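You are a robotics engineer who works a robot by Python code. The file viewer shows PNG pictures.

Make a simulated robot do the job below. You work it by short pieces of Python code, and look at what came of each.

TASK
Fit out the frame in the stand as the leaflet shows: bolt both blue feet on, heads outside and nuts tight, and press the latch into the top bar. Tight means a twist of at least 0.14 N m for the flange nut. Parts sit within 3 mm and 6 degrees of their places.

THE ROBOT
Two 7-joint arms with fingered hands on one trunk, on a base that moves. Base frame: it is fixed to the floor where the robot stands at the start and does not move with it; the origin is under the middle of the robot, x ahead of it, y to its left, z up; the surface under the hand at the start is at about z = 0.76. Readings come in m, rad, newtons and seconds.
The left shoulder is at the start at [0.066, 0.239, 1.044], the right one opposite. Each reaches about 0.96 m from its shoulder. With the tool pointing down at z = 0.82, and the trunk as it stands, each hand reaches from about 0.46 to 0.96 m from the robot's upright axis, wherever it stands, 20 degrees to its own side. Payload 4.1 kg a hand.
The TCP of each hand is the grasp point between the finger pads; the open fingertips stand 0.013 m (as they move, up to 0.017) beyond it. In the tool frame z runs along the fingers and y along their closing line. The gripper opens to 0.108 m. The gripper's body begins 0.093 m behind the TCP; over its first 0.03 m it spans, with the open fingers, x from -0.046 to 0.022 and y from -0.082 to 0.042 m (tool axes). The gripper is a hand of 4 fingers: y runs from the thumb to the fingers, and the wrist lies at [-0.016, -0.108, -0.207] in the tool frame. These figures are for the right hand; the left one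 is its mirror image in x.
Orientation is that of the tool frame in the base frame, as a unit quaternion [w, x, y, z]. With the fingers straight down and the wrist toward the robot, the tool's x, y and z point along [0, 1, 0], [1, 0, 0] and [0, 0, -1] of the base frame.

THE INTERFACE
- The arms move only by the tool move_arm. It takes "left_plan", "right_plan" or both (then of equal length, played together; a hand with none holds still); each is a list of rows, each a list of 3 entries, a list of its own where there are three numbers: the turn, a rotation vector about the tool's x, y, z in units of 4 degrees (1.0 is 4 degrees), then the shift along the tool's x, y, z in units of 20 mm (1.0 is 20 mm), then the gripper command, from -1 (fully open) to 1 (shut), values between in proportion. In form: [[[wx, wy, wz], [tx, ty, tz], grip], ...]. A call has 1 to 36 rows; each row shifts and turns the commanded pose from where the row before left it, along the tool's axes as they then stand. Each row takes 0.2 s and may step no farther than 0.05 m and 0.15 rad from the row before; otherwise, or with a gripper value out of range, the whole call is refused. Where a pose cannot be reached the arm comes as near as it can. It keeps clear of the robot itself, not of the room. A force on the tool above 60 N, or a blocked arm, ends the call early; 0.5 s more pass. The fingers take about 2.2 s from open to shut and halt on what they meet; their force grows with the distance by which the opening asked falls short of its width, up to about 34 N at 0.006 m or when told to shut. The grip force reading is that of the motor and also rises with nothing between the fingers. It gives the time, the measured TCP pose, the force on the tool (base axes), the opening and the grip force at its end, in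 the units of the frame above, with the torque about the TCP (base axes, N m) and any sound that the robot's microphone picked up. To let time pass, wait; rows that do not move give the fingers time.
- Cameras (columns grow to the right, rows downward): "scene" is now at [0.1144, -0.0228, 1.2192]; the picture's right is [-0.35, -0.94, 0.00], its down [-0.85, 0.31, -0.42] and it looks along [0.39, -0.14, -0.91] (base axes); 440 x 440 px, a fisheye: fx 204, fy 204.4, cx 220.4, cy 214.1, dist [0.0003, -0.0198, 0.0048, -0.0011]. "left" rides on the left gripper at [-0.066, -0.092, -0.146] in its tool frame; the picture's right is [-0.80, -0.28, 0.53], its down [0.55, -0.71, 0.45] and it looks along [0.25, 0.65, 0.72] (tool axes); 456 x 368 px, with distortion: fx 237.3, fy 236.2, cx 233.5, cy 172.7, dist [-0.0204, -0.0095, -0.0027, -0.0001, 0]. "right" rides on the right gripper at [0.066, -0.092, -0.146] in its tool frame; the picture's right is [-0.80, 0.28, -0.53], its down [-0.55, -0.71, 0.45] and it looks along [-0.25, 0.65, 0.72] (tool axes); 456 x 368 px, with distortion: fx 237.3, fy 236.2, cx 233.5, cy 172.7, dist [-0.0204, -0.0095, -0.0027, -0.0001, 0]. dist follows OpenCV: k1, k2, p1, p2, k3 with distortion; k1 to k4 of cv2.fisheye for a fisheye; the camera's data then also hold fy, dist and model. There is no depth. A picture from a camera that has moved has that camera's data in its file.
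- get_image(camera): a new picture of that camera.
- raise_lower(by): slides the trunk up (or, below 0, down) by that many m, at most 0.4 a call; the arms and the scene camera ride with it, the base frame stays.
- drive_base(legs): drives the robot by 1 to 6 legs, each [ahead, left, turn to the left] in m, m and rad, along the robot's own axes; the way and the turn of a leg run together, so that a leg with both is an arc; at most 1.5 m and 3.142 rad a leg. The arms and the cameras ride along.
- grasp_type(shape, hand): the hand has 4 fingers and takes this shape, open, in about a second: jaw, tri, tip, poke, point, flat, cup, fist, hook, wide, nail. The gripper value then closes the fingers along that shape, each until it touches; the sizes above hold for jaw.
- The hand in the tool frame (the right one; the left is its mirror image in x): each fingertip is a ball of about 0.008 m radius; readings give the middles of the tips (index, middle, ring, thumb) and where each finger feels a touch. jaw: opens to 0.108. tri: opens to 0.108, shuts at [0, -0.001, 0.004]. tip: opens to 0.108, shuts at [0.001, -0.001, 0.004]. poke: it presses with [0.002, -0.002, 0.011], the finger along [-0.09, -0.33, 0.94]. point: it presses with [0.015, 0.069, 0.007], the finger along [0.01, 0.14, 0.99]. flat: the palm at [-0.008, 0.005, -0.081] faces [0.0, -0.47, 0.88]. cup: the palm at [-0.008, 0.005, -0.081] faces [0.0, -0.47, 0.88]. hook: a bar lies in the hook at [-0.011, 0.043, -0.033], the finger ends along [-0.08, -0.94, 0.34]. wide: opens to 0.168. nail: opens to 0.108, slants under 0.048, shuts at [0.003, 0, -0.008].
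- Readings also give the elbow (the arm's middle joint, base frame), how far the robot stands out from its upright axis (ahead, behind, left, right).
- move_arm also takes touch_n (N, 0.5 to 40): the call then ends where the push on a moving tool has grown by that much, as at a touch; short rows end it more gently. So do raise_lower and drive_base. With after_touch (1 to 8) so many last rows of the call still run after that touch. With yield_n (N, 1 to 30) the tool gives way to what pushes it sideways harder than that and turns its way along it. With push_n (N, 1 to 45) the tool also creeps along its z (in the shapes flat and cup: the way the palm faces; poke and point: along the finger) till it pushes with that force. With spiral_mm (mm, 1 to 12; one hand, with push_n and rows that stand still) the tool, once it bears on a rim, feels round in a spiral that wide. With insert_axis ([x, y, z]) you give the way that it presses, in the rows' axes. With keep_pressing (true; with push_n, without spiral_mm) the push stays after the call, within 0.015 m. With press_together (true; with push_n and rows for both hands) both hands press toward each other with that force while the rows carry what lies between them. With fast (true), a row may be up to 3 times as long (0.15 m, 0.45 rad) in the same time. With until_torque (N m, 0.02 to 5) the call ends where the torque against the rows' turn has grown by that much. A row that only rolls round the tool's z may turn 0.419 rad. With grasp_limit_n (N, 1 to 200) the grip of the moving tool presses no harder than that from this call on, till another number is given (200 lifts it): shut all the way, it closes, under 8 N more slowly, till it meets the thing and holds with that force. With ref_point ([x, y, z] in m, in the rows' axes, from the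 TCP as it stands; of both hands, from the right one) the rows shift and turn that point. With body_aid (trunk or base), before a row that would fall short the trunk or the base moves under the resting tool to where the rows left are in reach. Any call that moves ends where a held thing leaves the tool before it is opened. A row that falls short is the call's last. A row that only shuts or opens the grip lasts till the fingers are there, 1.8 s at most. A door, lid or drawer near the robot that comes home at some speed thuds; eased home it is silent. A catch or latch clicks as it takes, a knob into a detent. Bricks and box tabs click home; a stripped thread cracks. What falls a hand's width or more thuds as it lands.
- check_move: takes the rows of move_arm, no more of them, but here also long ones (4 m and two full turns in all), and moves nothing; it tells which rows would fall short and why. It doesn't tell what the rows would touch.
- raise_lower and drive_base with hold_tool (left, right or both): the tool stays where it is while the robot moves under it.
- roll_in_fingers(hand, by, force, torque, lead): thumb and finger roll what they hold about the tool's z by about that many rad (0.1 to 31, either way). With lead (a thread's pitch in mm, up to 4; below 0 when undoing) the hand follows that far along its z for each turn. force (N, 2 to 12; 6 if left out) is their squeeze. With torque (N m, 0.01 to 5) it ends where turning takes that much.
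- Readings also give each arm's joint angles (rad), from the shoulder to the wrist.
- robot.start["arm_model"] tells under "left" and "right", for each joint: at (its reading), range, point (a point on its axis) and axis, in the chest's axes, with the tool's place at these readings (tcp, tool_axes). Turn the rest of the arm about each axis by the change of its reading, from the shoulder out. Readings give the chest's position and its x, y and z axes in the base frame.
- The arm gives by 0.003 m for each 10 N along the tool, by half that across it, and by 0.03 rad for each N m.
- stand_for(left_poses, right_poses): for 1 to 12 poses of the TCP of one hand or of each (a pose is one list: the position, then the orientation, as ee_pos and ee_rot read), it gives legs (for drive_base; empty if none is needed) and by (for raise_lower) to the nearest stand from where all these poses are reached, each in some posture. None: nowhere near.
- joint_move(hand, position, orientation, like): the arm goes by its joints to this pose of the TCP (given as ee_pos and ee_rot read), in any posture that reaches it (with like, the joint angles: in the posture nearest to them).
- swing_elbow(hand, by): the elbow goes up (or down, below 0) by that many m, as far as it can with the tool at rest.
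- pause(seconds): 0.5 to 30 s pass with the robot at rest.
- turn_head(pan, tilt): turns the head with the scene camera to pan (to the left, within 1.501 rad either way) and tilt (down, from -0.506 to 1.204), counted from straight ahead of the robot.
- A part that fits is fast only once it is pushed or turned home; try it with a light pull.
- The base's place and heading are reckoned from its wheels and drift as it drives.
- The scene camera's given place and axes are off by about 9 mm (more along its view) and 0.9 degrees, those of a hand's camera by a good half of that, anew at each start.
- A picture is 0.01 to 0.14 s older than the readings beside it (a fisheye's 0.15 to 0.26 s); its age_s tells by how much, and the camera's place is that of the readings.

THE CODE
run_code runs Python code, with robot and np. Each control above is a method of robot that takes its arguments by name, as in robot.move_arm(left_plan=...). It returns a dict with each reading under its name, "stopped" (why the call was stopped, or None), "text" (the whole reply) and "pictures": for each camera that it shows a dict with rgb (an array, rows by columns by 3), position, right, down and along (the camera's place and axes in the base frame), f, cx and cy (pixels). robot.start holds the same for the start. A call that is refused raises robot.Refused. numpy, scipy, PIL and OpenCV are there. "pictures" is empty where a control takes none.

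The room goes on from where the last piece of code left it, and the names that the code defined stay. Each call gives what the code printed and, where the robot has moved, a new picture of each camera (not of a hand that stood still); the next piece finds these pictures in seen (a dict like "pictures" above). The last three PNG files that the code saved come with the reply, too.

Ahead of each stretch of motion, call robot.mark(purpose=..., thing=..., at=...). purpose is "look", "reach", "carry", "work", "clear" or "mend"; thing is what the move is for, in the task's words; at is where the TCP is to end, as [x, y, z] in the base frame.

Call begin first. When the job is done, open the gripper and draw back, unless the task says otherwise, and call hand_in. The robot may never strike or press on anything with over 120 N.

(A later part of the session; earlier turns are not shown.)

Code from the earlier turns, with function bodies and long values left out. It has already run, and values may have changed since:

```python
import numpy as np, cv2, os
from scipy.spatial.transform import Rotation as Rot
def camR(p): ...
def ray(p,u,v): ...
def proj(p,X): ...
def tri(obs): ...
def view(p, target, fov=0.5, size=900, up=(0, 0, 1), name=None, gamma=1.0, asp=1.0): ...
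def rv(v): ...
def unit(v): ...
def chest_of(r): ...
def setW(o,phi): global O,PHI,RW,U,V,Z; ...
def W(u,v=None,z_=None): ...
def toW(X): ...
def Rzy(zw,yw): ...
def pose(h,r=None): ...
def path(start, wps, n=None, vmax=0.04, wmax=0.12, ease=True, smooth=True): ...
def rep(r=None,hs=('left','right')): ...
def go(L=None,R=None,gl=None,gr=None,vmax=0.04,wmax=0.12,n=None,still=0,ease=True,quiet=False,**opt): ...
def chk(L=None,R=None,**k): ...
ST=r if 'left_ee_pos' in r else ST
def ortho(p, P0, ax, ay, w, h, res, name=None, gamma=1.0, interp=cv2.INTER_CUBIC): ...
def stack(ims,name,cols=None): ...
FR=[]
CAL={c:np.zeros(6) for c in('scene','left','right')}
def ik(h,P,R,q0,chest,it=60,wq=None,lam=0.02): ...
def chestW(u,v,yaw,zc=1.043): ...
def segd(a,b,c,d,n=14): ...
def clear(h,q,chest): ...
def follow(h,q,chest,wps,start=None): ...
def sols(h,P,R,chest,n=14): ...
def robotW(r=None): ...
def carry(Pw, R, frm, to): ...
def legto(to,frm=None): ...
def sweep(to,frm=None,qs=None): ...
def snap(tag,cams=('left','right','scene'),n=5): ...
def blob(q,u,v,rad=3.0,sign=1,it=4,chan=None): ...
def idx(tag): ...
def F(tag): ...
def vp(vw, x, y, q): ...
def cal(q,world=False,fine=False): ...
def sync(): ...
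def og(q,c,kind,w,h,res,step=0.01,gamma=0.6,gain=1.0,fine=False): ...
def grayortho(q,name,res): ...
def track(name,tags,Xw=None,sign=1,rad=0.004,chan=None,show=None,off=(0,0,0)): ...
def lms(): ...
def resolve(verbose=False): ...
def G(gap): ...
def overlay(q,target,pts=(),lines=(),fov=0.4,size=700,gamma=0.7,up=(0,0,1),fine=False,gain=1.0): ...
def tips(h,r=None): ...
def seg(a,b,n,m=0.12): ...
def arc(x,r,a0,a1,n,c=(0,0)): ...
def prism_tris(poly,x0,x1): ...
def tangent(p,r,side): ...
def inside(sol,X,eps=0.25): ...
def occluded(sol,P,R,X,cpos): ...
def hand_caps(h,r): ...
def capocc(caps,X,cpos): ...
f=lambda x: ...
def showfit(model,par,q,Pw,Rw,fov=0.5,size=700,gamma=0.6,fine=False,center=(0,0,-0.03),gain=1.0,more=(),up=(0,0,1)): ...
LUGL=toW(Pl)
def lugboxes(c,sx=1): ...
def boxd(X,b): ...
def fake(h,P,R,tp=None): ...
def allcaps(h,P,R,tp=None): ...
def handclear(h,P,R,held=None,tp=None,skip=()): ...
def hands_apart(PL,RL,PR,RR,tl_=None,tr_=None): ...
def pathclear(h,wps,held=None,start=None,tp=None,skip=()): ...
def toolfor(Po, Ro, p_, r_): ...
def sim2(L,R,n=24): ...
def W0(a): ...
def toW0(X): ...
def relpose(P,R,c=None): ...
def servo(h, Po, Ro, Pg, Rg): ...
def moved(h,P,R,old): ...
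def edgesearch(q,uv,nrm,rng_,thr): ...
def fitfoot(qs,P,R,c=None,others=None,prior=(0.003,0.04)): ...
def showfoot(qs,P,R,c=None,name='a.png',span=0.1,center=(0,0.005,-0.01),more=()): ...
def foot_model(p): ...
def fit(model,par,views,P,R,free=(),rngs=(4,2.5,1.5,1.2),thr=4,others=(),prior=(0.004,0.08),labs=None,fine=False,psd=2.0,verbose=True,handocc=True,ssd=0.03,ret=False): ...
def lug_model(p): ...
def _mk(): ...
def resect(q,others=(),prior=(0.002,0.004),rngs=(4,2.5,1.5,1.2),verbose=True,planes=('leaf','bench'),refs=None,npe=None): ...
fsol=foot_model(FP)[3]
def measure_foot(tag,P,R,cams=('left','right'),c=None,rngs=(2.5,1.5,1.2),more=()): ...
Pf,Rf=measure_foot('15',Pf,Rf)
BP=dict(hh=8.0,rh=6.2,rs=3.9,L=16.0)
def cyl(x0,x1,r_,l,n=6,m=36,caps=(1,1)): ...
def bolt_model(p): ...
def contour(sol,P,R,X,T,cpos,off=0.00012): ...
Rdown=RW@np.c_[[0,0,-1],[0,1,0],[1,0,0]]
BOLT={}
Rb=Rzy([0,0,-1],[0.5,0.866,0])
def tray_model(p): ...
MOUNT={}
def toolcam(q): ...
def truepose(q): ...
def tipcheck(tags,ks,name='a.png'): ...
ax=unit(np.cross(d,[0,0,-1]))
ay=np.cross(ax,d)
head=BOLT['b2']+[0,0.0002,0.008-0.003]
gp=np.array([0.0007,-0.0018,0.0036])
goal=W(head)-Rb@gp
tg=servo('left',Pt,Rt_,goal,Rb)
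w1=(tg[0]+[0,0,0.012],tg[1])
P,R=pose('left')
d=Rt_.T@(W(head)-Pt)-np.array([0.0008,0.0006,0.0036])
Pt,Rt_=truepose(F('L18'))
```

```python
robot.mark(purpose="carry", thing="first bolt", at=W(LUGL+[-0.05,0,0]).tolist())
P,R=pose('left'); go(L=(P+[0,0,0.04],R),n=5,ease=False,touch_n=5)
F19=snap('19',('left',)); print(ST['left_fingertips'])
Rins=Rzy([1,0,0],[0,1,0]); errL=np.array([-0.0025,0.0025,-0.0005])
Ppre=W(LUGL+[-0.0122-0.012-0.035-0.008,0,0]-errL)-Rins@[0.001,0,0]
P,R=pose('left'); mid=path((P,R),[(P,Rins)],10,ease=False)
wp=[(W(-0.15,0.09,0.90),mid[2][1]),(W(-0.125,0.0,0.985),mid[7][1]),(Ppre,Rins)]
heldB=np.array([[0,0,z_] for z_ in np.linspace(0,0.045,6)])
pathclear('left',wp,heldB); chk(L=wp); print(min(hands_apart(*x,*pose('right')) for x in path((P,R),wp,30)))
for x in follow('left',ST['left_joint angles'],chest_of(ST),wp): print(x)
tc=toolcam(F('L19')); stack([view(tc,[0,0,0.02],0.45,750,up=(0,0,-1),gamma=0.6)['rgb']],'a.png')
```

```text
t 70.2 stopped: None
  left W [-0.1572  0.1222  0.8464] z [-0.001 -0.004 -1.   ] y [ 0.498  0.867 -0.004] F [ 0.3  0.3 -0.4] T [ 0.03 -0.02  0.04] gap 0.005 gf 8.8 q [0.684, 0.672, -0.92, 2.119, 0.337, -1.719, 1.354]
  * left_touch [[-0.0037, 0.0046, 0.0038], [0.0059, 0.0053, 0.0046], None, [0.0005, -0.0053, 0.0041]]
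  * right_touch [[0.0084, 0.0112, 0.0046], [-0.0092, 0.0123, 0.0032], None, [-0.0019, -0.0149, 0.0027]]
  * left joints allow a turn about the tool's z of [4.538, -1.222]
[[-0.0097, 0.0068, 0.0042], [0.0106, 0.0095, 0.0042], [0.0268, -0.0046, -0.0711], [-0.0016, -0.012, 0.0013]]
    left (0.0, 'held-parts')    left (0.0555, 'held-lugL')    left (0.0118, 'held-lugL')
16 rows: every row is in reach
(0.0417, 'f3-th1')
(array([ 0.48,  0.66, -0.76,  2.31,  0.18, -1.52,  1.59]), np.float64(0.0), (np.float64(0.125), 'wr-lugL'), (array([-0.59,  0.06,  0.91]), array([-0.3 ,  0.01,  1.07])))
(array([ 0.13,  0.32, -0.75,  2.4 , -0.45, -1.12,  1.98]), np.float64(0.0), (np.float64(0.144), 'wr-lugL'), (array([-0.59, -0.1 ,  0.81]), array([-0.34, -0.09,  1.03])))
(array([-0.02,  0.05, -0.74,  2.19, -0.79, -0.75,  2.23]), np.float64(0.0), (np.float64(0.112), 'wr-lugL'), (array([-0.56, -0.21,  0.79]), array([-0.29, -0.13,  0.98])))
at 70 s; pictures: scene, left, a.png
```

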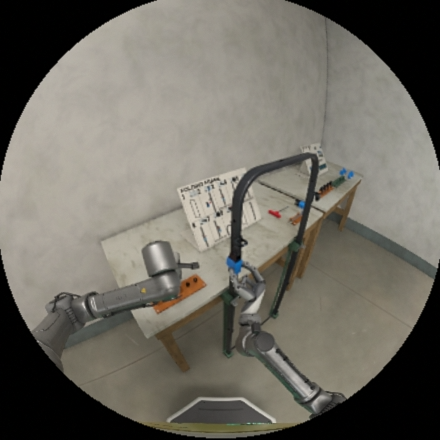

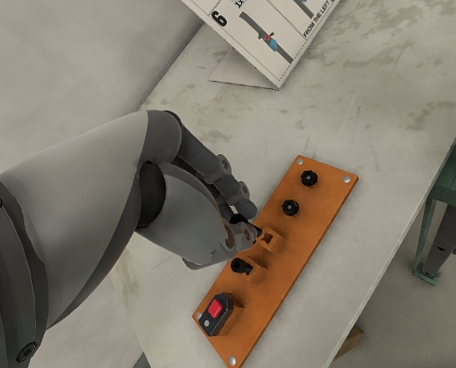

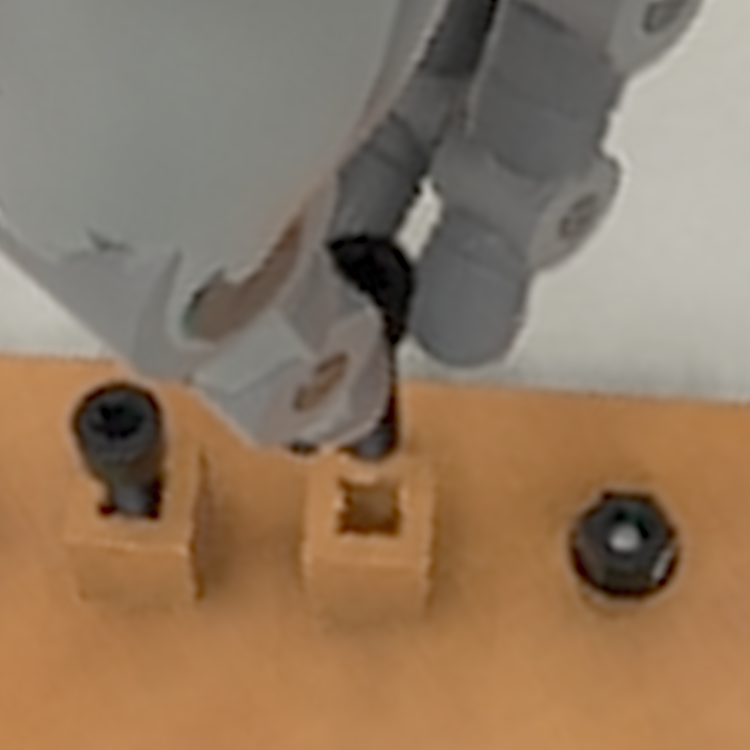

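```python
go(L=wp,vmax=0.03)
print(ST['left_fingertips'])
Pf,Rf=measure_foot('20',Pf,Rf)
stack([view(cal(F(t),fine=True),W(LUGL+[-0.025,0,0]),0.5,750,gamma=0.55)['rgb'] for t in('L20','R20')],'b.png')
```

```text
t 74.0 stopped: None
  left W [-0.0862 -0.0225  0.996 ] z [ 1.     0.003 -0.006] y [-0.003  1.     0.   ] F [-0.1  0.  -0.8] T [ 0.02 -0.03 -0.02] gap 0.0024 gf 8.6 q [0.054, 0.161, -0.794, 2.192, -0.826, -0.838, 2.375]
  * left_touch [[-0.0046, 0.0028, 0.0048], [0.0066, 0.0049, 0.0064], None, [0.0002, -0.0051, 0.0048]]
  * right_touch [[0.0096, 0.0121, 0.0038], [-0.0085, 0.0126, 0.004], None, [0.0, -0.0147, 0.002]]
  * left joints allow a turn about the tool's z of [5.236, -0.873]
[[-0.0089, 0.0055, 0.0038], [0.0101, 0.008, 0.0048], [0.0268, -0.0046, -0.0711], [-0.0004, -0.0107, 0.0033]]
L20 pts 188 edges 78 rms 0.11 0.27 TCP err W mm [-0.5  2.4 -0.9] rot mrad [-0.6  3.3 -2. ]
R20 pts 40 edges 92 rms 0.11 0.24 TCP err W mm [ 0.4  0.3 -1. ] rot mrad [ 1.4 -2.  -0.3]
n [66, 85] rms px 0.23 moved mm [-2.  -0.7  0.3] deg [ 0.1 -1.3 -1. ] sd [0.07 0.1  0.06] [0.21 0.18 0.18] scale [-0.008 -0.   ] {}
rel to lug mm [-0.79  1.28 -0.38] rot deg [ 0.21 -0.6   0.23]
at 74 s; pictures: scene, left, a.png, b.png
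```

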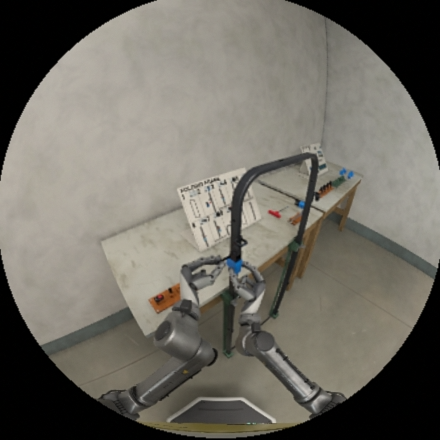

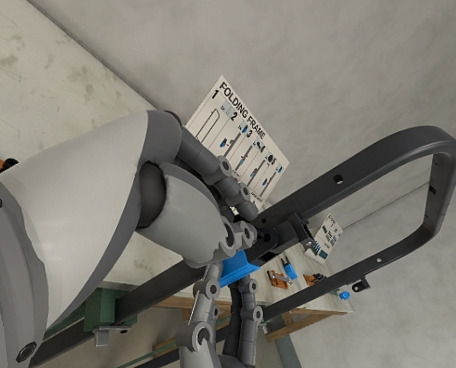

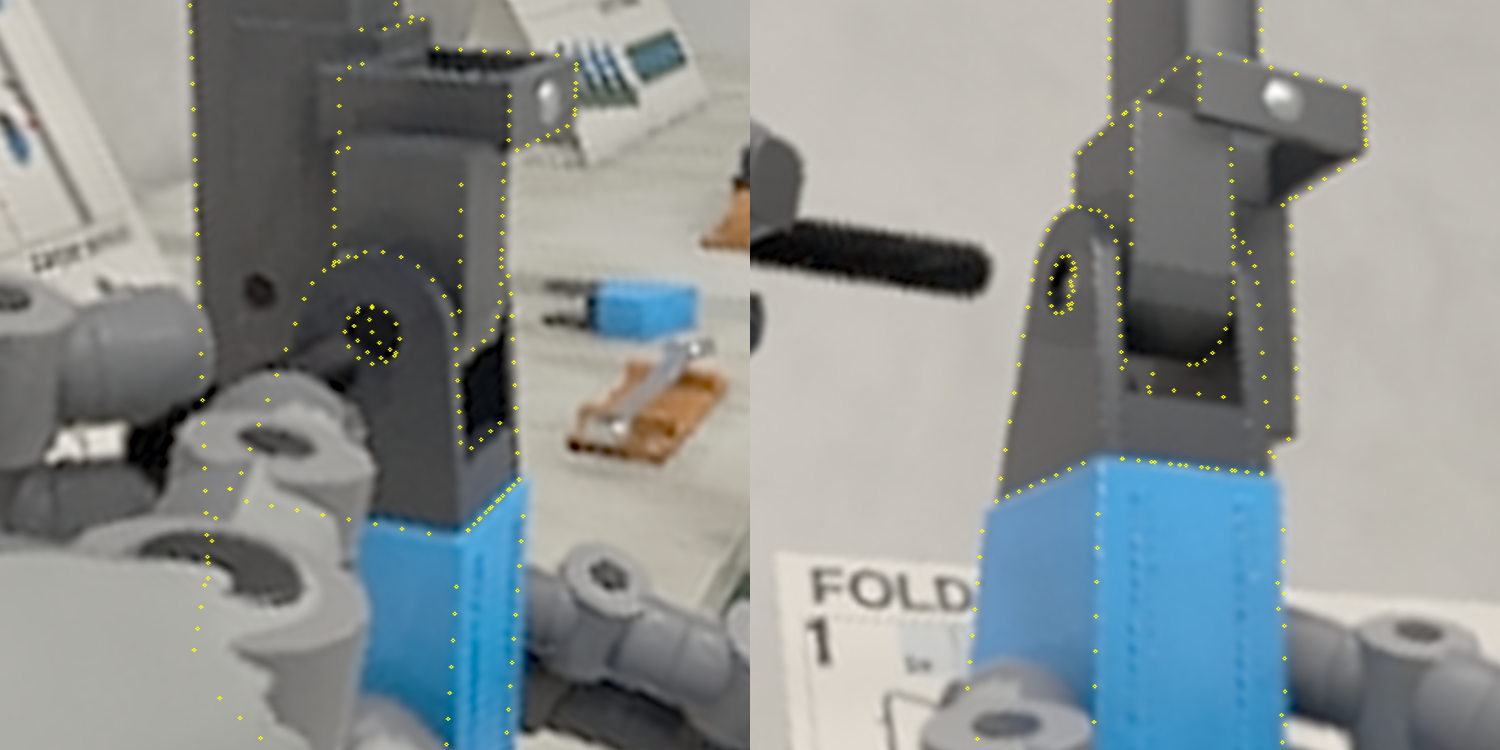

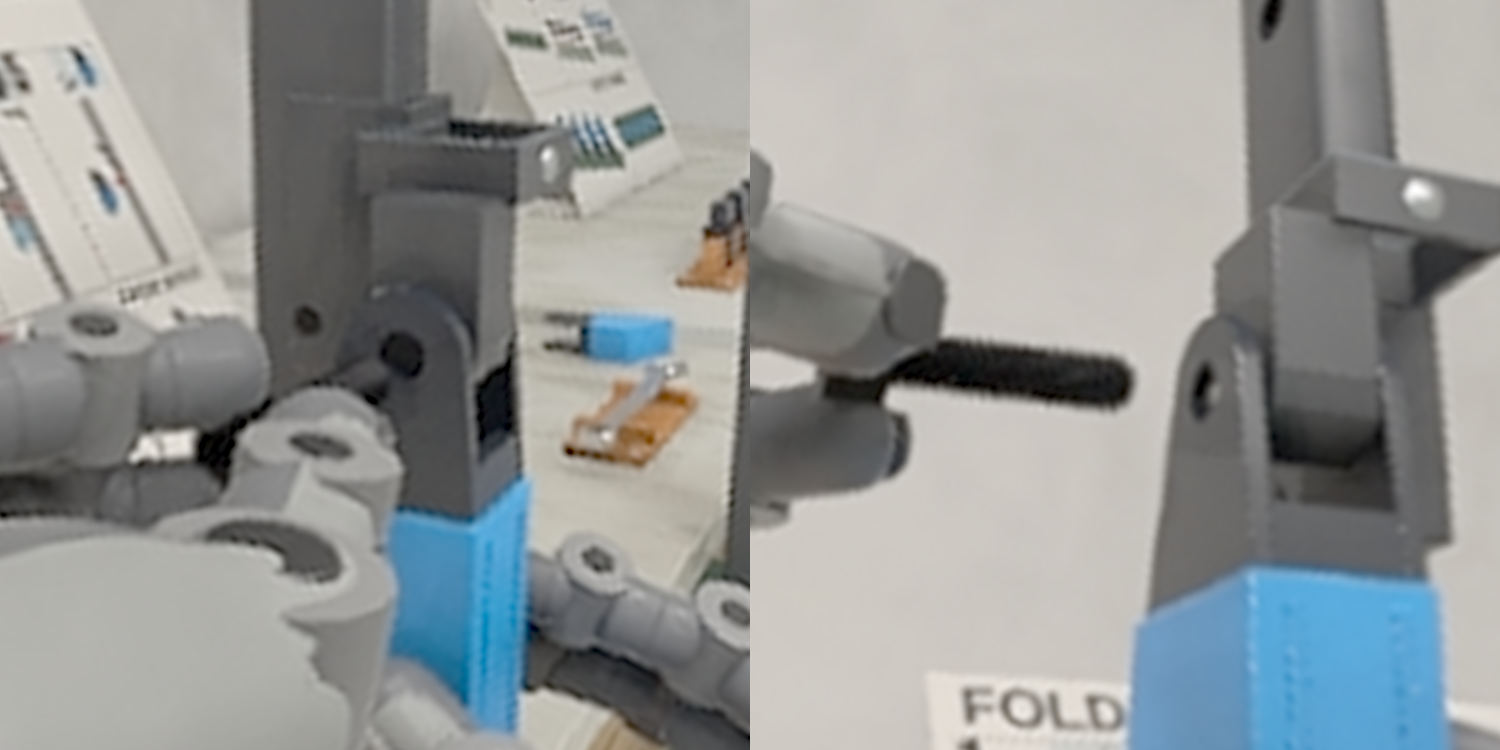

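```python
def bolt_model(p):
    ch=p.get('ch',1.2); E1,s1=cyl(-p['hh'],0,p['rh'],'head',3); E2,s2=cyl(0,p['L']-ch,p['rs'],'shank',8,caps=(0,0)); E3,s3=cyl(p['L']-ch,p['L'],p['rs']-ch,'tip',1,caps=(0,1)); E=E1+E2+E3[-1:]
    E.append((*arc(p['L']-ch,p['rs']*0.97,0,2*np.pi*23/24,24),'tiprim'))
    return np.vstack([e[0] for e in E])/1000,np.vstack([e[1] for e in E]),np.concatenate([[e[2]]*len(e[0]) for e in E]),[s1,s2,s3]
resect(F('L19'))
BP.update(L=33.0,ch=1.2)
rb=np.c_[[0,0,1],[0,1,0],[-1,0,0]].astype(float); pb=np.array([0.0012,0.0005,0.0085])
a19=truepose(F('L19')); a20=truepose(F('L20'))
stack([showfit(bolt_model,BP,F(t),a[0]+a[1]@pb,a[1]@rb,0.32,500,0.6,True,(0.015,0,0)) for t,a in(('L19',a19),('L20',a20),('R20',a20))],'b.png')
pb,rb,pp,_=fit(bolt_model,BP,[(F('L19'),a19),(F('R20'),a20)],pb,rb,free=('L','rs'),fine=True,rngs=(4,2.5,1.5,1.2),prior=(0.0006,0.1),ssd=0.003,psd=2.0,labs=['shank','tiprim'],handocc=False,thr=12)
print(pb*1000,rb[:,0],'tip in tool',(pb+rb[:,0]*pp['L']/1000)*1000)
stack([showfit(bolt_model,pp,F(t),a[0]+a[1]@pb,a[1]@rb,0.32,500,0.6,True,(0.015,0,0)) for t,a in(('L19',a19),('L20',a20),('R20',a20))],'a.png')
```

```text
L19 pts 87 edges 54 rms 0.21 0.11 TCP err W mm [ 0.1  2.8 -1.3] rot mrad [ 4.8 -1.2  1.3]
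n [49, 62] rms px 0.19 moved mm [-0.3 -0.3 -0. ] deg [ 1.  -1.6 -0. ] sd [0.08 0.17 0.57] [2.59 0.25 0.52] scale [-0.001  0.001] {'L': (32.9, 0.58), 'rs': (3.47, 0.03)}
[0.9847 0.165  8.4849] [-0.0271 -0.0006  0.9996] tip in tool [ 0.0932  0.1446 41.3769]
at 74 s; pictures: b.png, a.png
```

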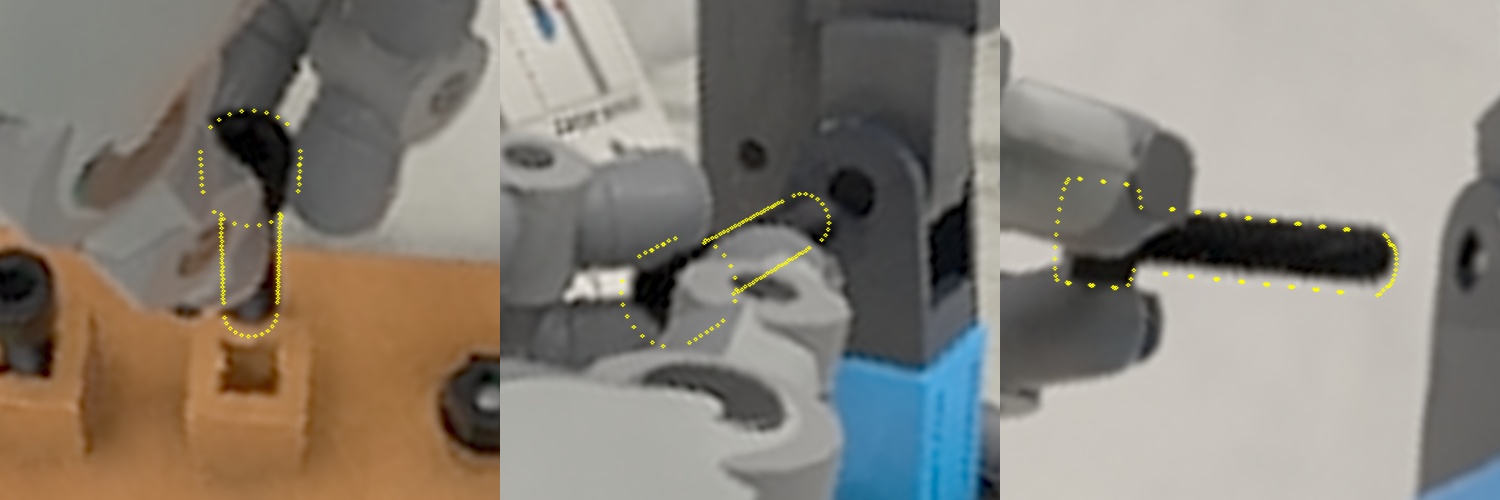

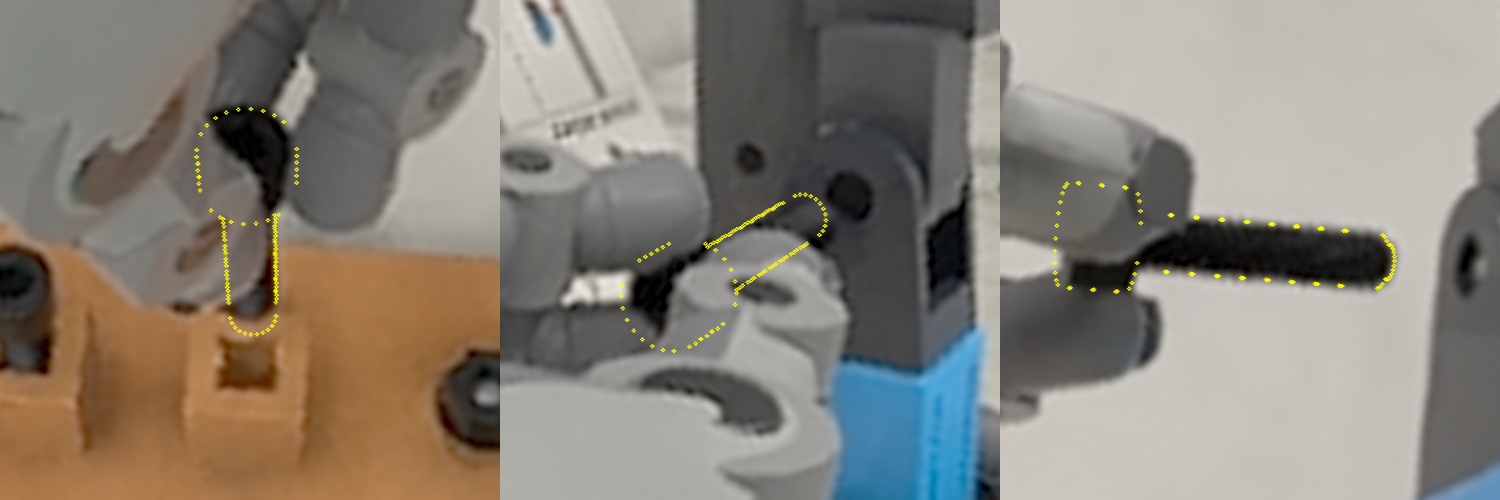

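```python
def stretch(q,target,fov,size=750,lo=5,hi=90,pts=(),up=(0,0,1)):
    vw=view(cal(q,fine=True),target,fov,size,up=up); im=np.ascontiguousarray(np.clip((vw['rgb']-lo)/(hi-lo),0,1)**0.8*255).astype(np.uint8)
    for X in pts:
        u,v=proj(vw,X); cv2.circle(im,(int(u*16),int(v*16)),24,(255,255,0),1,cv2.LINE_AA,4)
    return im,vw
tipW=a20[0]+a20[1]@(pb+rb[:,0]*0.0329)
im1,v1=stretch(F('L20'),tipW,0.2,pts=[tipW,Pf+Rf@[-0.0122,0,0]]); im2,v2=stretch(F('R20'),tipW,0.2,hi=200,pts=[tipW,Pf+Rf@[-0.0122,0,0]])
stack([im1,im2],'a.png'); print((toW(tipW)-LUGL)*1000)
```

```text
[-23.5728   2.6904  -0.2616]
at 74 s; pictures: a.png
```

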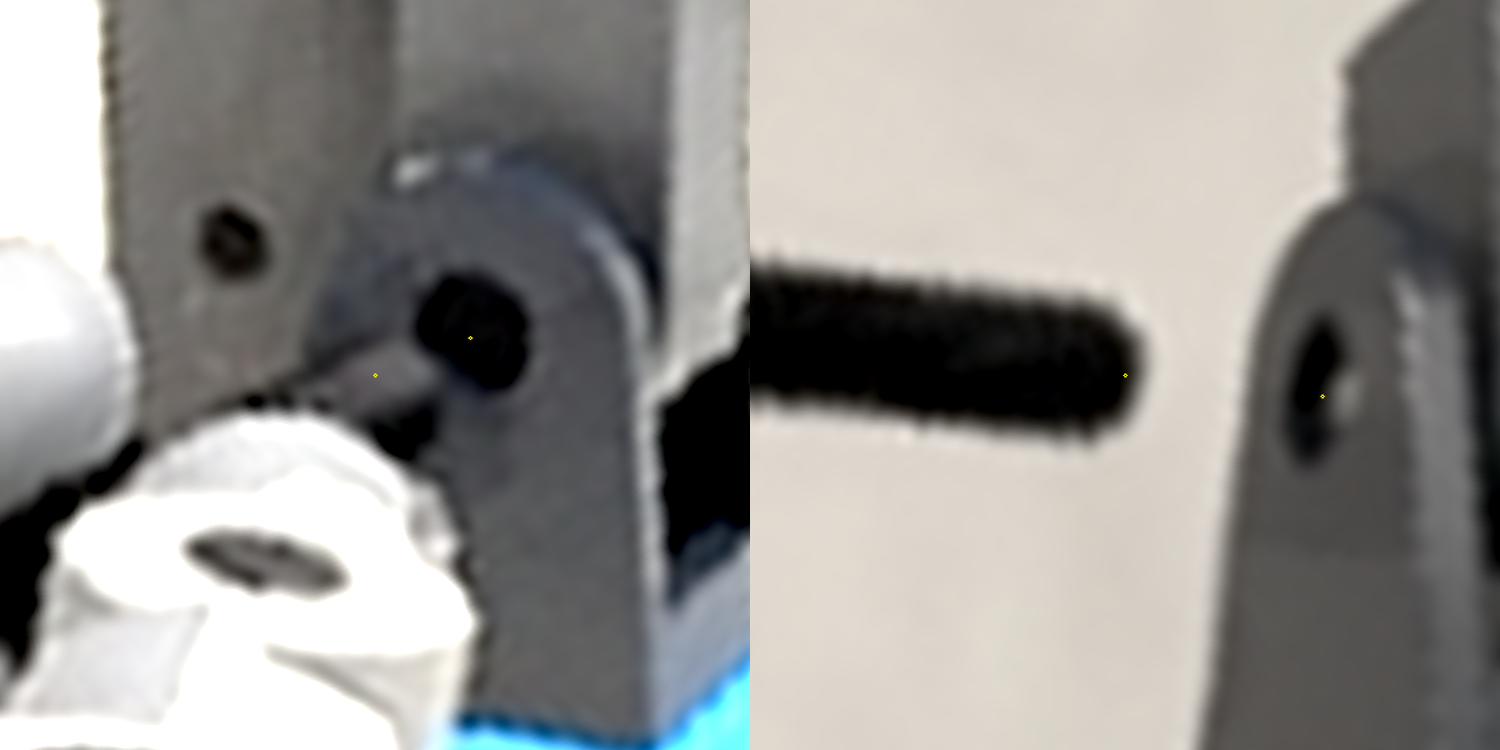

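```python
X,e=tri([(v1,375,395),(v2,345,371)]); print('last ring',(toW(X)-LUGL)*1000,e); ring=X
X,e=tri([(v1,473,332),(v2,1322-750,394)]); print('fork hole',(toW(X)-LUGL)*1000,e)
print('ring in tool',a20[1].T@(ring-a20[0])*1000)
v19=view(cal(F('L19'),fine=True),a19[0]+a19[1]@(pb+rb[:,0]*0.015),0.32,500); print(proj(v19,a19[0]+a19[1]@(a20[1].T@(ring-a20[0]))))
print('head',(toW(a20[0]+a20[1]@[0.0012,0.0007,0.0045])-LUGL)*1000)
```

```text
last ring [-25.6994   1.6113  -0.7428] [array([ 0.6, -0.7]), array([-0.7,  0.8])]
fork hole [-12.9104   1.1734  -0.2786] [array([-1.6,  1.9]), array([ 1.8, -2.3])]
ring in tool [ 0.5936 -0.9318 39.2493]
[245.6645 314.5695]
head [-60.4547   3.1998  -1.0383]
at 74 s; pictures: none, as the robot has not moved
```

```python
def Rx(d):
    d=unit(d); y=unit(np.cross(Z,d)); return np.c_[d,y,np.cross(d,y)]
axis=RW@unit([34.8,-1.5,0.6])
tgL=servo('left',ring,Rx(axis),W(LUGL+[-0.0170,0,0]),RW)
tgR=servo('right',Pf,Rf,W(LUGL+[-0.0002,0.0,0.0]),Rf)
oldL,oldR=pose('left'),pose('right')
robot.mark(purpose="work", thing="first bolt into the foot and lug", at=W(LUGL+[-0.025,0,0]).tolist())
go(L=tgL,R=tgR,n=3,still=1)
Pf,Rf=measure_foot('21',W(LUGL),Rf)
tipW=W(LUGL+[-0.017,0,0])
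im1,v1=stretch(F('L21'),tipW,0.2,pts=[tipW,W(LUGL+[-0.0122,0,0])]); im2,v2=stretch(F('R21'),tipW,0.2,hi=200,pts=[tipW,W(LUGL+[-0.0122,0,0])])
stack([im1,im2],'b.png')
```

```text
t 75.2 stopped: None
  left W [-0.0759 -0.0259  0.9967] z [ 0.999  0.039 -0.02 ] y [-0.039  0.999  0.003] F [ 0.  -0.5 -0.4] T [ 0.02 -0.02  0.01] gap 0.0024 gf 8.6 q [0.098, 0.15, -0.836, 2.171, -0.876, -0.922, 2.41]
  right W [-0.018  -0.0273  0.9359] z [-0.003  0.904  0.427] y [1.    0.003 0.001] F [ 0.3 -0.3 -0.6] T [-0.02  0.02 -0.02] gap 0.0199 gf 24.9 q [-0.002, 0.209, -0.623, 2.1, 1.689, 0.649, 0.075]
  * left_touch [[-0.005, 0.0029, 0.0055], [0.0063, 0.0051, 0.0059], None, [0.0006, -0.0049, 0.0046]]
  * right_touch [[0.0097, 0.0124, 0.0041], [-0.0085, 0.0118, 0.0045], None, [-0.0011, -0.0152, 0.0029]]
  * left joints allow a turn about the tool's z of [6.283, -0.698]
  * right joints allow a turn about the tool's z of [0.873, -6.283]
L21 pts 201 edges 73 rms 0.15 0.23 TCP err W mm [-0.6  2.   0.6] rot mrad [-1.6  3.8 -0.2]
R21 pts 47 edges 90 rms 0.16 0.22 TCP err W mm [-0.4 -0.2 -1. ] rot mrad [ 1.  -2.  -0.1]
n [60, 87] rms px 0.24 moved mm [-0.3  0.6 -0.5] deg [-1.1  0.3  0.3] sd [0.08 0.12 0.07] [0.19 0.18 0.2 ] scale [-0.006 -0.002] {}
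rel to lug mm [-0.3   0.56 -0.55] rot deg [-0.92 -0.33  0.49]
at 75 s; pictures: scene, left, a.png, b.png
```

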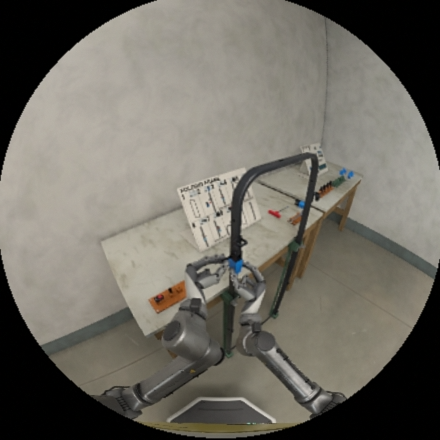

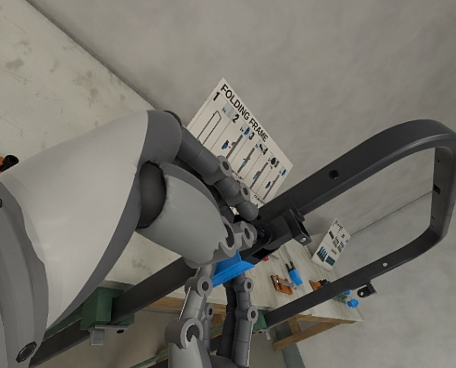

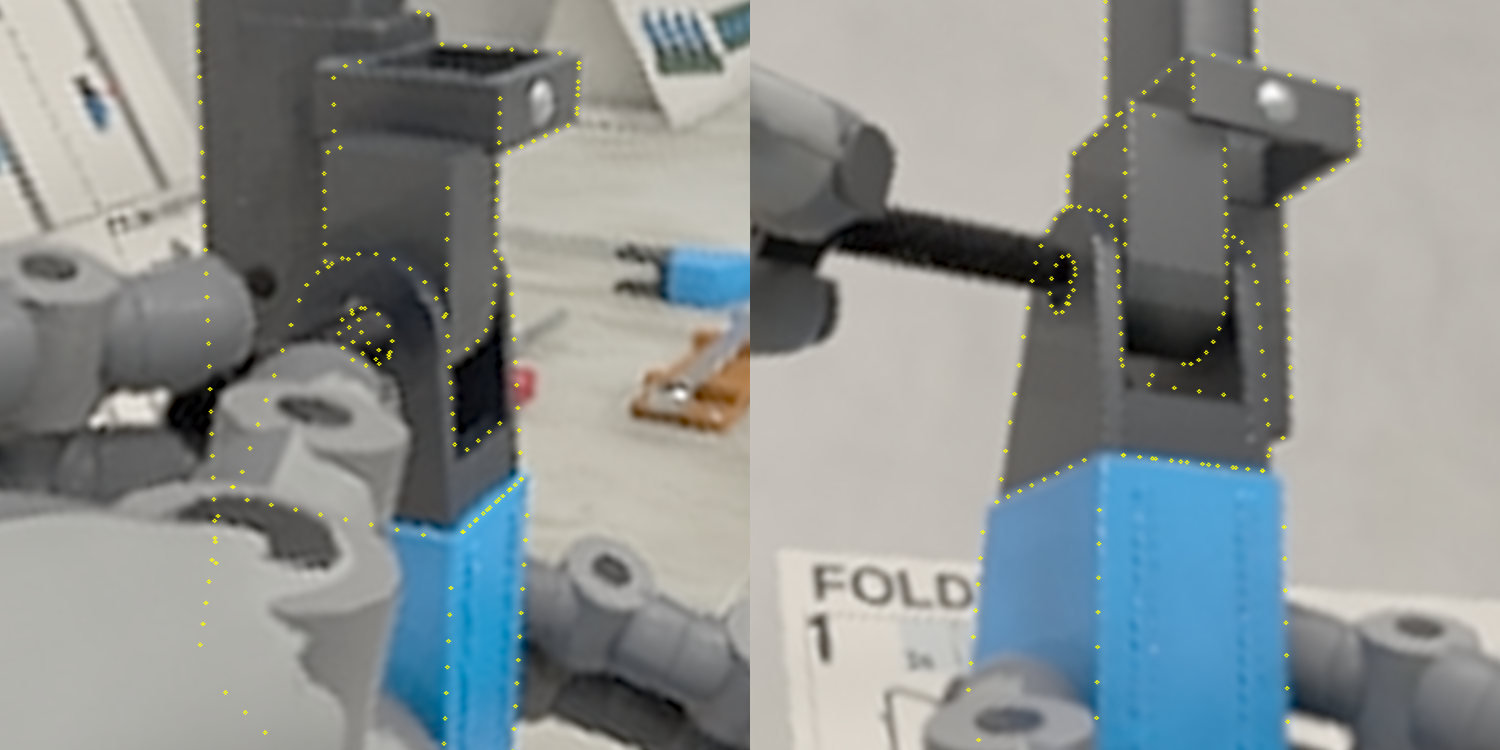

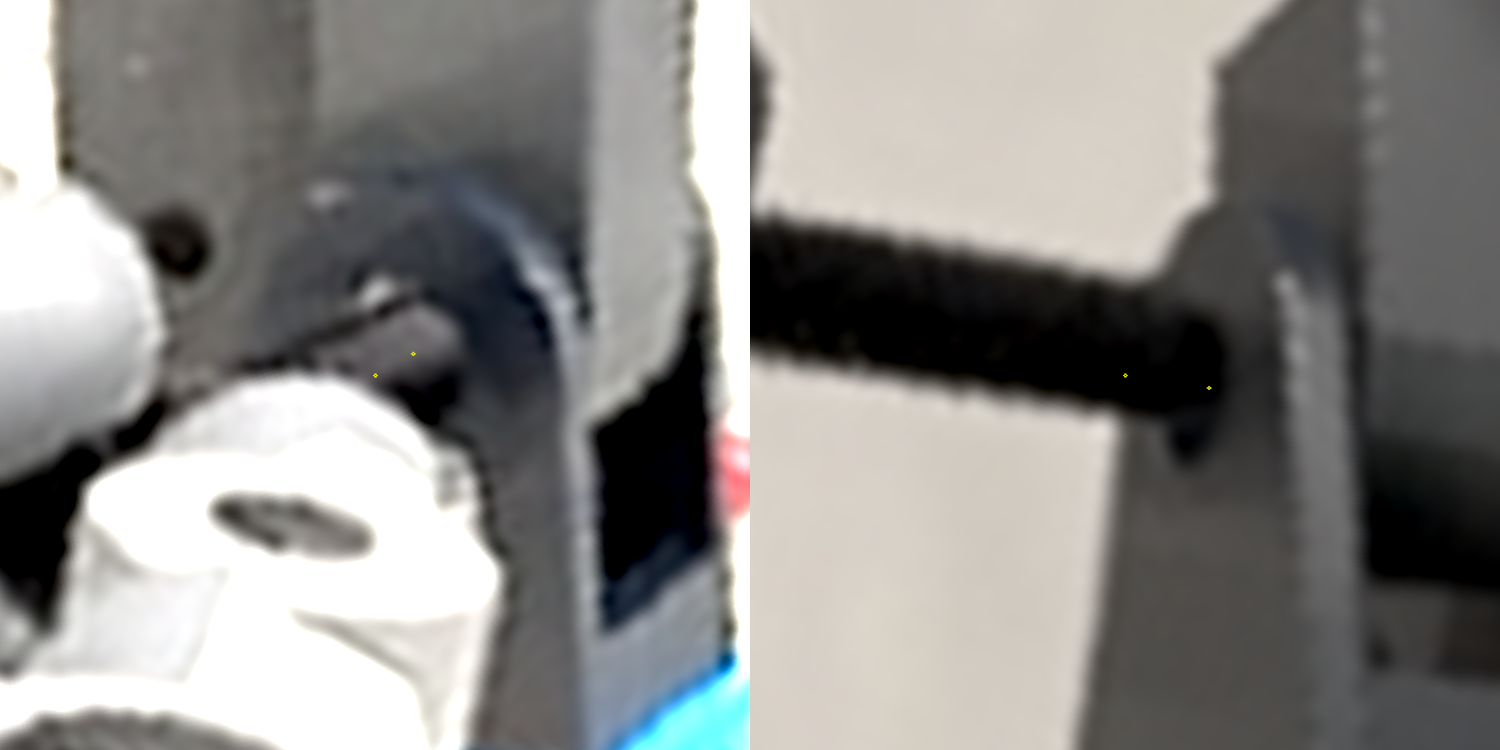

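```python
ring,e=tri([(v1,400,366),(v2,418,352)]); print('last ring',(toW(ring)-LUGL)*1000,e)
a21=truepose(F('L21')); print('ring in tool',a21[1].T@(ring-a21[0])*1000)
# the shank's line in the right picture, against the lug's axis
n_=np.cross(ray(v2,5,278),ray(v2,370,345)); n_=unit(n_); print('plane normal W',RW.T@n_,'angle to u',np.degrees(np.arcsin(n_@U)))
hd=a21[0]+a21[1]@[0.0012,0.0007,0.0045]; print('head',(toW(hd)-LUGL)*1000,'off plane mm',(hd-v2['position'])@n_*1000)
```

```text
last ring [-15.4745  -1.2637   0.694 ] [array([ 5.8, -5.8]), array([-6.5,  6.8])]
ring in tool [ 0.7355 -1.4182 39.2536]
plane normal W [-0.0284  0.3884 -0.921 ] angle to u -1.6276860973024028
head [-50.2851  -0.486    1.0473] off plane mm 1.284415414809045
at 75 s; pictures: none, as the robot has not moved
```

```python
axis=RW@unit([35,-0.6,-0.8])
tgL=servo('left',ring,Rx(axis),W(LUGL+[-0.0152,0.0001,-0.0003]),RW)
P,R=pose('right'); tgR=(P+RW@[0.0002,-0.0005,0.0005],R)
go(L=tgL,R=tgR,n=2,quiet=True)
P,R=pose('left'); P0=P
go(L=(P+U*0.028,R),n=10,ease=False,touch_n=4); print('went',(pose('left')[0]-P0)@RW*1000); rep(ST,['right'])
Pf,Rf=measure_foot('22',Pf,Rf)
```

```text
t 78.8 stopped: None
  left W [-0.048  -0.0276  0.9961] z [ 0.998  0.057 -0.004] y [-0.057  0.998  0.003] F [ 0.2  0.8 -0.8] T [0.01 0.01 0.06] gap 0.0018 gf 8.3 q [0.129, 0.086, -0.827, 2.072, -0.935, -0.895, 2.461]
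  * left_touch [[-0.0054, 0.0029, 0.005], [0.0068, 0.0048, 0.006], None, [-0.0002, -0.0052, 0.0037]]
  * right_touch [[0.01, 0.012, 0.0038], [-0.0095, 0.0119, 0.0038], None, [-0.0007, -0.0154, 0.0031]]
  * left joints allow a turn about the tool's z of [6.109, -0.524]
went [26.5256 -1.0915 -0.7   ]
t 78.8 stopped: None
  right W [-0.0191 -0.0294  0.9365] z [-0.002  0.904  0.429] y [ 1.     0.003 -0.001] F [ 1.7 -1.5  0.3] T [0.03 0.07 0.  ] gap 0.0195 gf 25.2 q [-0.005, 0.208, -0.623, 2.101, 1.686, 0.649, 0.077]
  * left_touch [[-0.0054, 0.0029, 0.005], [0.0068, 0.0048, 0.006], None, [-0.0002, -0.0052, 0.0037]]
  * right_touch [[0.01, 0.012, 0.0038], [-0.0095, 0.0119, 0.0038], None, [-0.0007, -0.0154, 0.0031]]
  * left joints allow a turn about the tool's z of [6.109, -0.524]
L22 pts 179 edges 45 rms 0.1 0.28 TCP err W mm [-1.  0.  1.] rot mrad [-3.8 -1.5  1.2]
R22 pts 45 edges 82 rms 0.14 0.22 TCP err W mm [-0.1  1.4 -1.6] rot mrad [-0.5 -2.9 -1.2]
n [7, 58] rms px 0.17 moved mm [-0.8 -1.1  0.3] deg [ 0.9 -0.4 -0.1] sd [0.18 0.39 0.09] [0.26 0.24 0.23] scale [ 0.022 -0.004] {}
rel to lug mm [-1.08 -0.51 -0.29] rot deg [-0.01 -0.71  0.34]
at 79 s; pictures: scene, left, a.png
```

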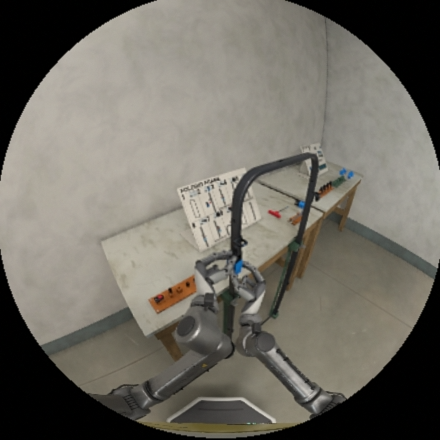

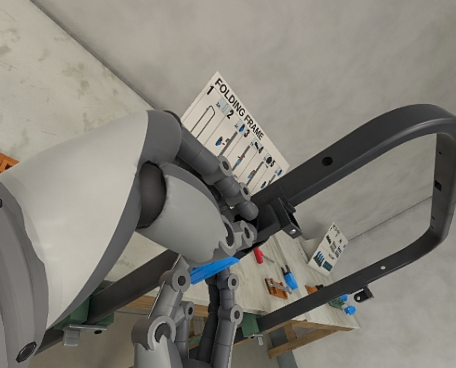

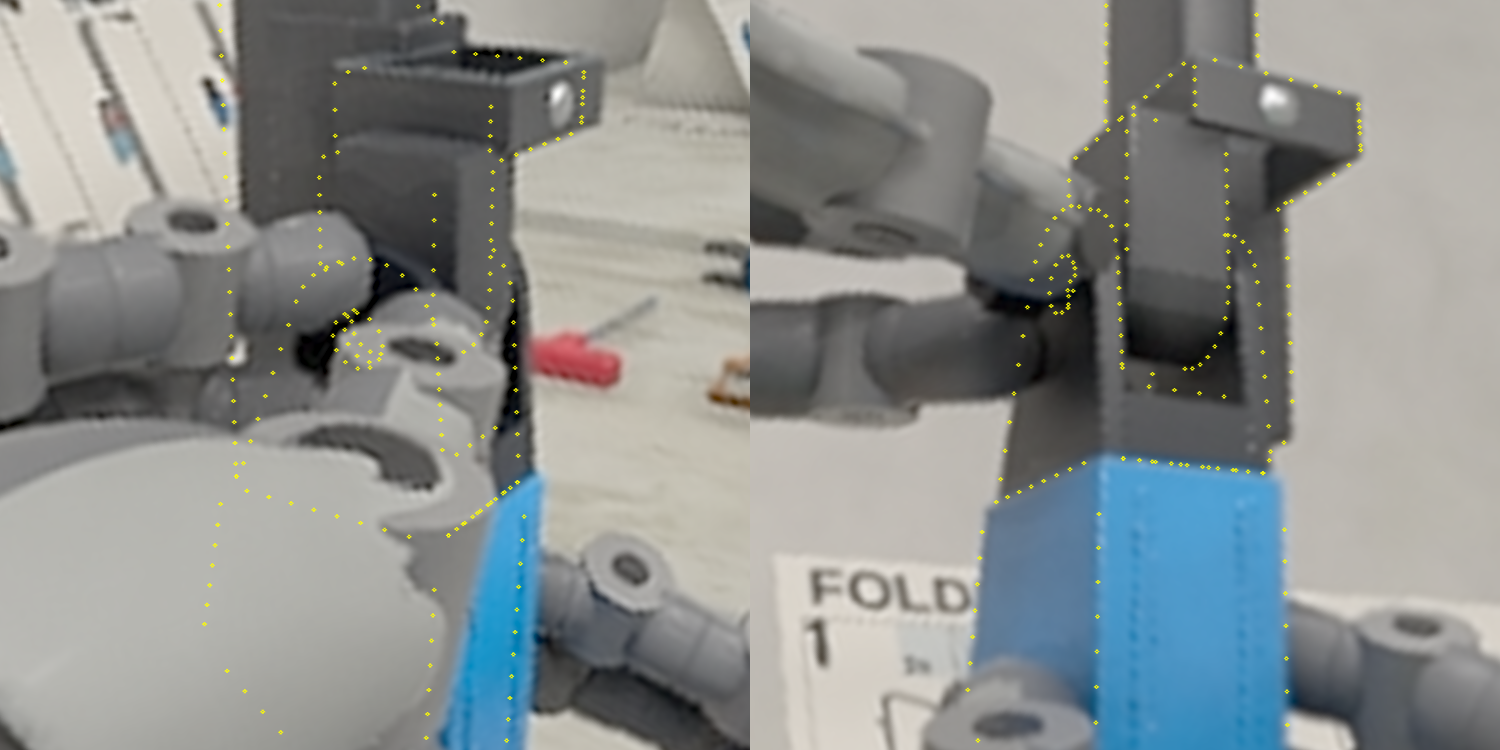

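```python
P,R=pose('left')
go(L=(P,R),gl=G(0.02),n=1,quiet=True)
go(L=(P-U*0.015,R),n=2,quiet=True)
go(L=pose('left'),gl=G(0.001),n=1); print(ST['left_fingertips'])
F23=snap('23',('left','right')); resect(F('R23'),others=[(fsol,Pf,Rf)])
P,R=pose('left'); P0=P
go(L=(P+U*0.016,R),n=8,ease=False,touch_n=4); print('went',(pose('left')[0]-P0)@RW*1000); rep(ST,['right'])
F24=snap('24',('left','right','scene')); resect(F('R24'),others=[(fsol,Pf,Rf)])
stack([view(cal(F(t),fine=True),W(LUGL+[-0.005,0,0]),0.45,750,gamma=0.55)['rgb'] for t in('R23','R24')],'a.png')
```

```text
t 83.1 stopped: None
  left W [-0.0618 -0.027   0.9961] z [ 0.998  0.057 -0.001] y [-0.057  0.998  0.003] F [ 0.1 -0.   0.8] T [ 0.01 -0.01  0.  ] gap 0.0 gf 12.3 q [0.101, 0.108, -0.827, 2.114, -0.929, -0.894, 2.449]
  * left_mean force [-0.17, 0.09, 0.09]
  * right_mean force [0.86, 0.23, -0.1]
  * right_touch [[0.0099, 0.0118, 0.0042], [-0.0085, 0.0119, 0.0036], None, [-0.001, -0.0148, 0.0031]]
  * left joints allow a turn about the tool's z of [6.283, -0.698]
[[-0.0091, 0.0054, 0.0041], [0.0084, 0.0029, 0.0043], [0.027, -0.0071, -0.0612], [-0.0012, -0.0057, 0.0035]]
R23 pts 38 edges 82 rms 0.1 0.23 TCP err W mm [ 0.   1.1 -1.3] rot mrad [-2.9  0.4 -0.5]
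t 85.4 stopped: stopped in row 8 (left hand): the force on the tool changed by as much as was asked; the commanded pose now lies on the row's line, as far along as the tool got
  left W [-0.0516 -0.0261  0.9958] z [ 0.998  0.057 -0.001] y [-0.057  0.998  0.003] F [-2.1 -1.1  0. ] T [-0.01  0.02 -0.03] gap 0.0 gf 8.0 q [0.126, 0.093, -0.826, 2.08, -0.93, -0.897, 2.459]
  * right_touch [[0.0099, 0.0119, 0.0044], [-0.0093, 0.0118, 0.0034], None, [-0.0007, -0.0149, 0.0037]]
  * left joints allow a turn about the tool's z of [6.283, -0.524]
  * stopped in row 8 (left hand) the force on the tool changed by as much as was asked; the commanded pose now lies on the row's line, as far along as the tool got
went [10.2435  0.9115 -0.3   ]
t 85.4 stopped: stopped in row 8 (left hand): the force on the tool changed by as much as was asked; the commanded pose now lies on the row's line, as far along as the tool got
  right W [-0.0189 -0.0283  0.9353] z [-0.002  0.904  0.429] y [ 1.     0.003 -0.001] F [1.3 0.5 0. ] T [-0.02  0.1  -0.04] gap 0.0194 gf 24.6 q [-0.005, 0.209, -0.621, 2.105, 1.696, 0.649, 0.07]
  * right_touch [[0.0099, 0.0119, 0.0044], [-0.0093, 0.0118, 0.0034], None, [-0.0007, -0.0149, 0.0037]]
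  * left joints allow a turn about the tool's z of [6.283, -0.524]
  * stopped in row 8 (left hand) the force on the tool changed by as much as was asked; the commanded pose now lies on the row's line, as far along as the tool got
R24 pts 40 edges 80 rms 0.16 0.24 TCP err W mm [ 1.  -0.4 -0.1] rot mrad [-1.2  0.1 -0.9]
at 85 s; pictures: scene, left, a.png
```

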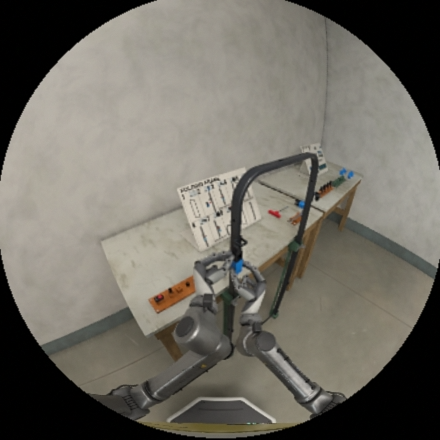

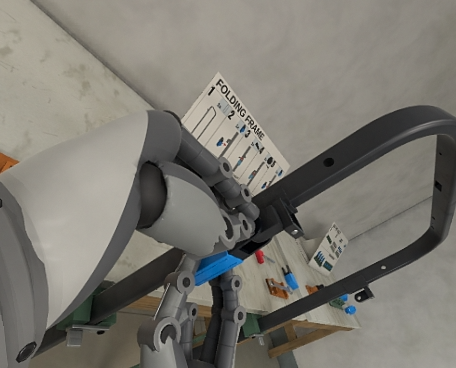

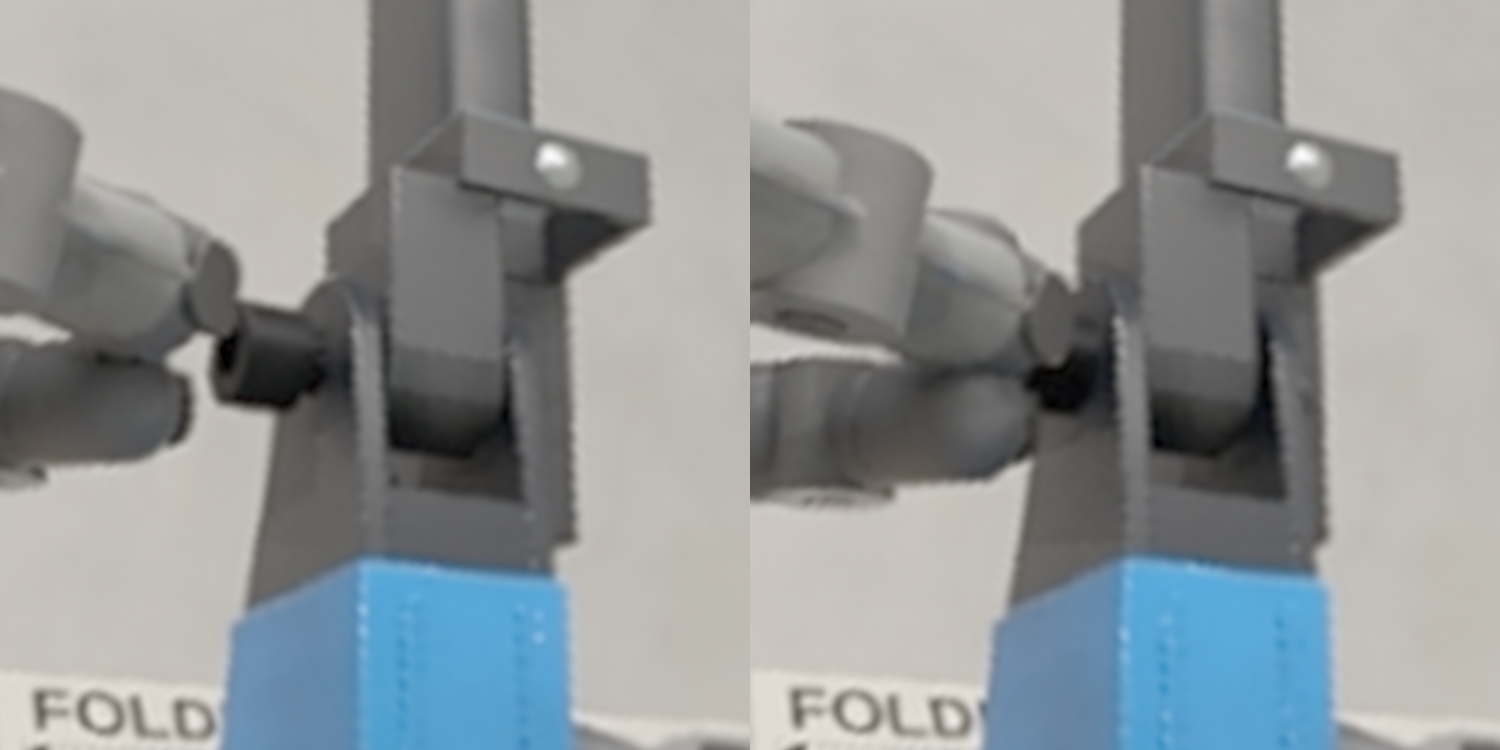

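```python
NP=dict(rf=8.5,tf=1.5,af=6.5,h=8.0,rb=3.6)
def nut_model(p):
    # origin: middle of the flange's face; x toward the flange side (the way it is screwed on); flats normal to y
    E,s1=cyl(-p['tf'],0,p['rf'],'fl',1); E=E[-2:]; rc=p['af']/np.cos(np.pi/6)
    hexp=[(rc*np.cos(a),rc*np.sin(a)) for a in np.pi/6+np.arange(6)*np.pi/3]
    for k in range(6):
        E.append((*seg([-p['h'],*hexp[k]],[-p['h'],*hexp[(k+1)%6]],5),'hextop')); E.append((*seg([-p['h'],*hexp[k]],[-p['tf'],*hexp[k]],4),'hexside'))
    E.append((*arc(-p['h'],p['rb'],0,2*np.pi*13/14,14),'hole'))
    return np.vstack([e[0] for e in E])/1000,np.vstack([e[1] for e in E]),np.concatenate([[e[2]]*len(e[0]) for e in E]),[s1,(hexp,-p['h'],-p['tf'],p['rb'])]
ims=[]
for nm,u0 in(('n1',-0.1215),('n2',-0.0855)):
    for t in('L10','L16','L18','R10'):
        q=F(t); ims.append(stretch(q,W(u0,0.127,0.78),0.036/np.linalg.norm(W(u0,0.127,0.78)-q['position']),375,0,130,[W(u0,0.127,0.784),W(u0,0.127,0.776)])[0])
stack(ims,'a.png',4)
stack([og(F(t),[-0.103,0.127,0.7835],'top',0.07,0.035,0.0001,0.005,gamma=0.45,fine=True) for t in('L10','L16','L18','L6')],'b.png',2)
```

```text
at 85 s; pictures: a.png, b.png
```

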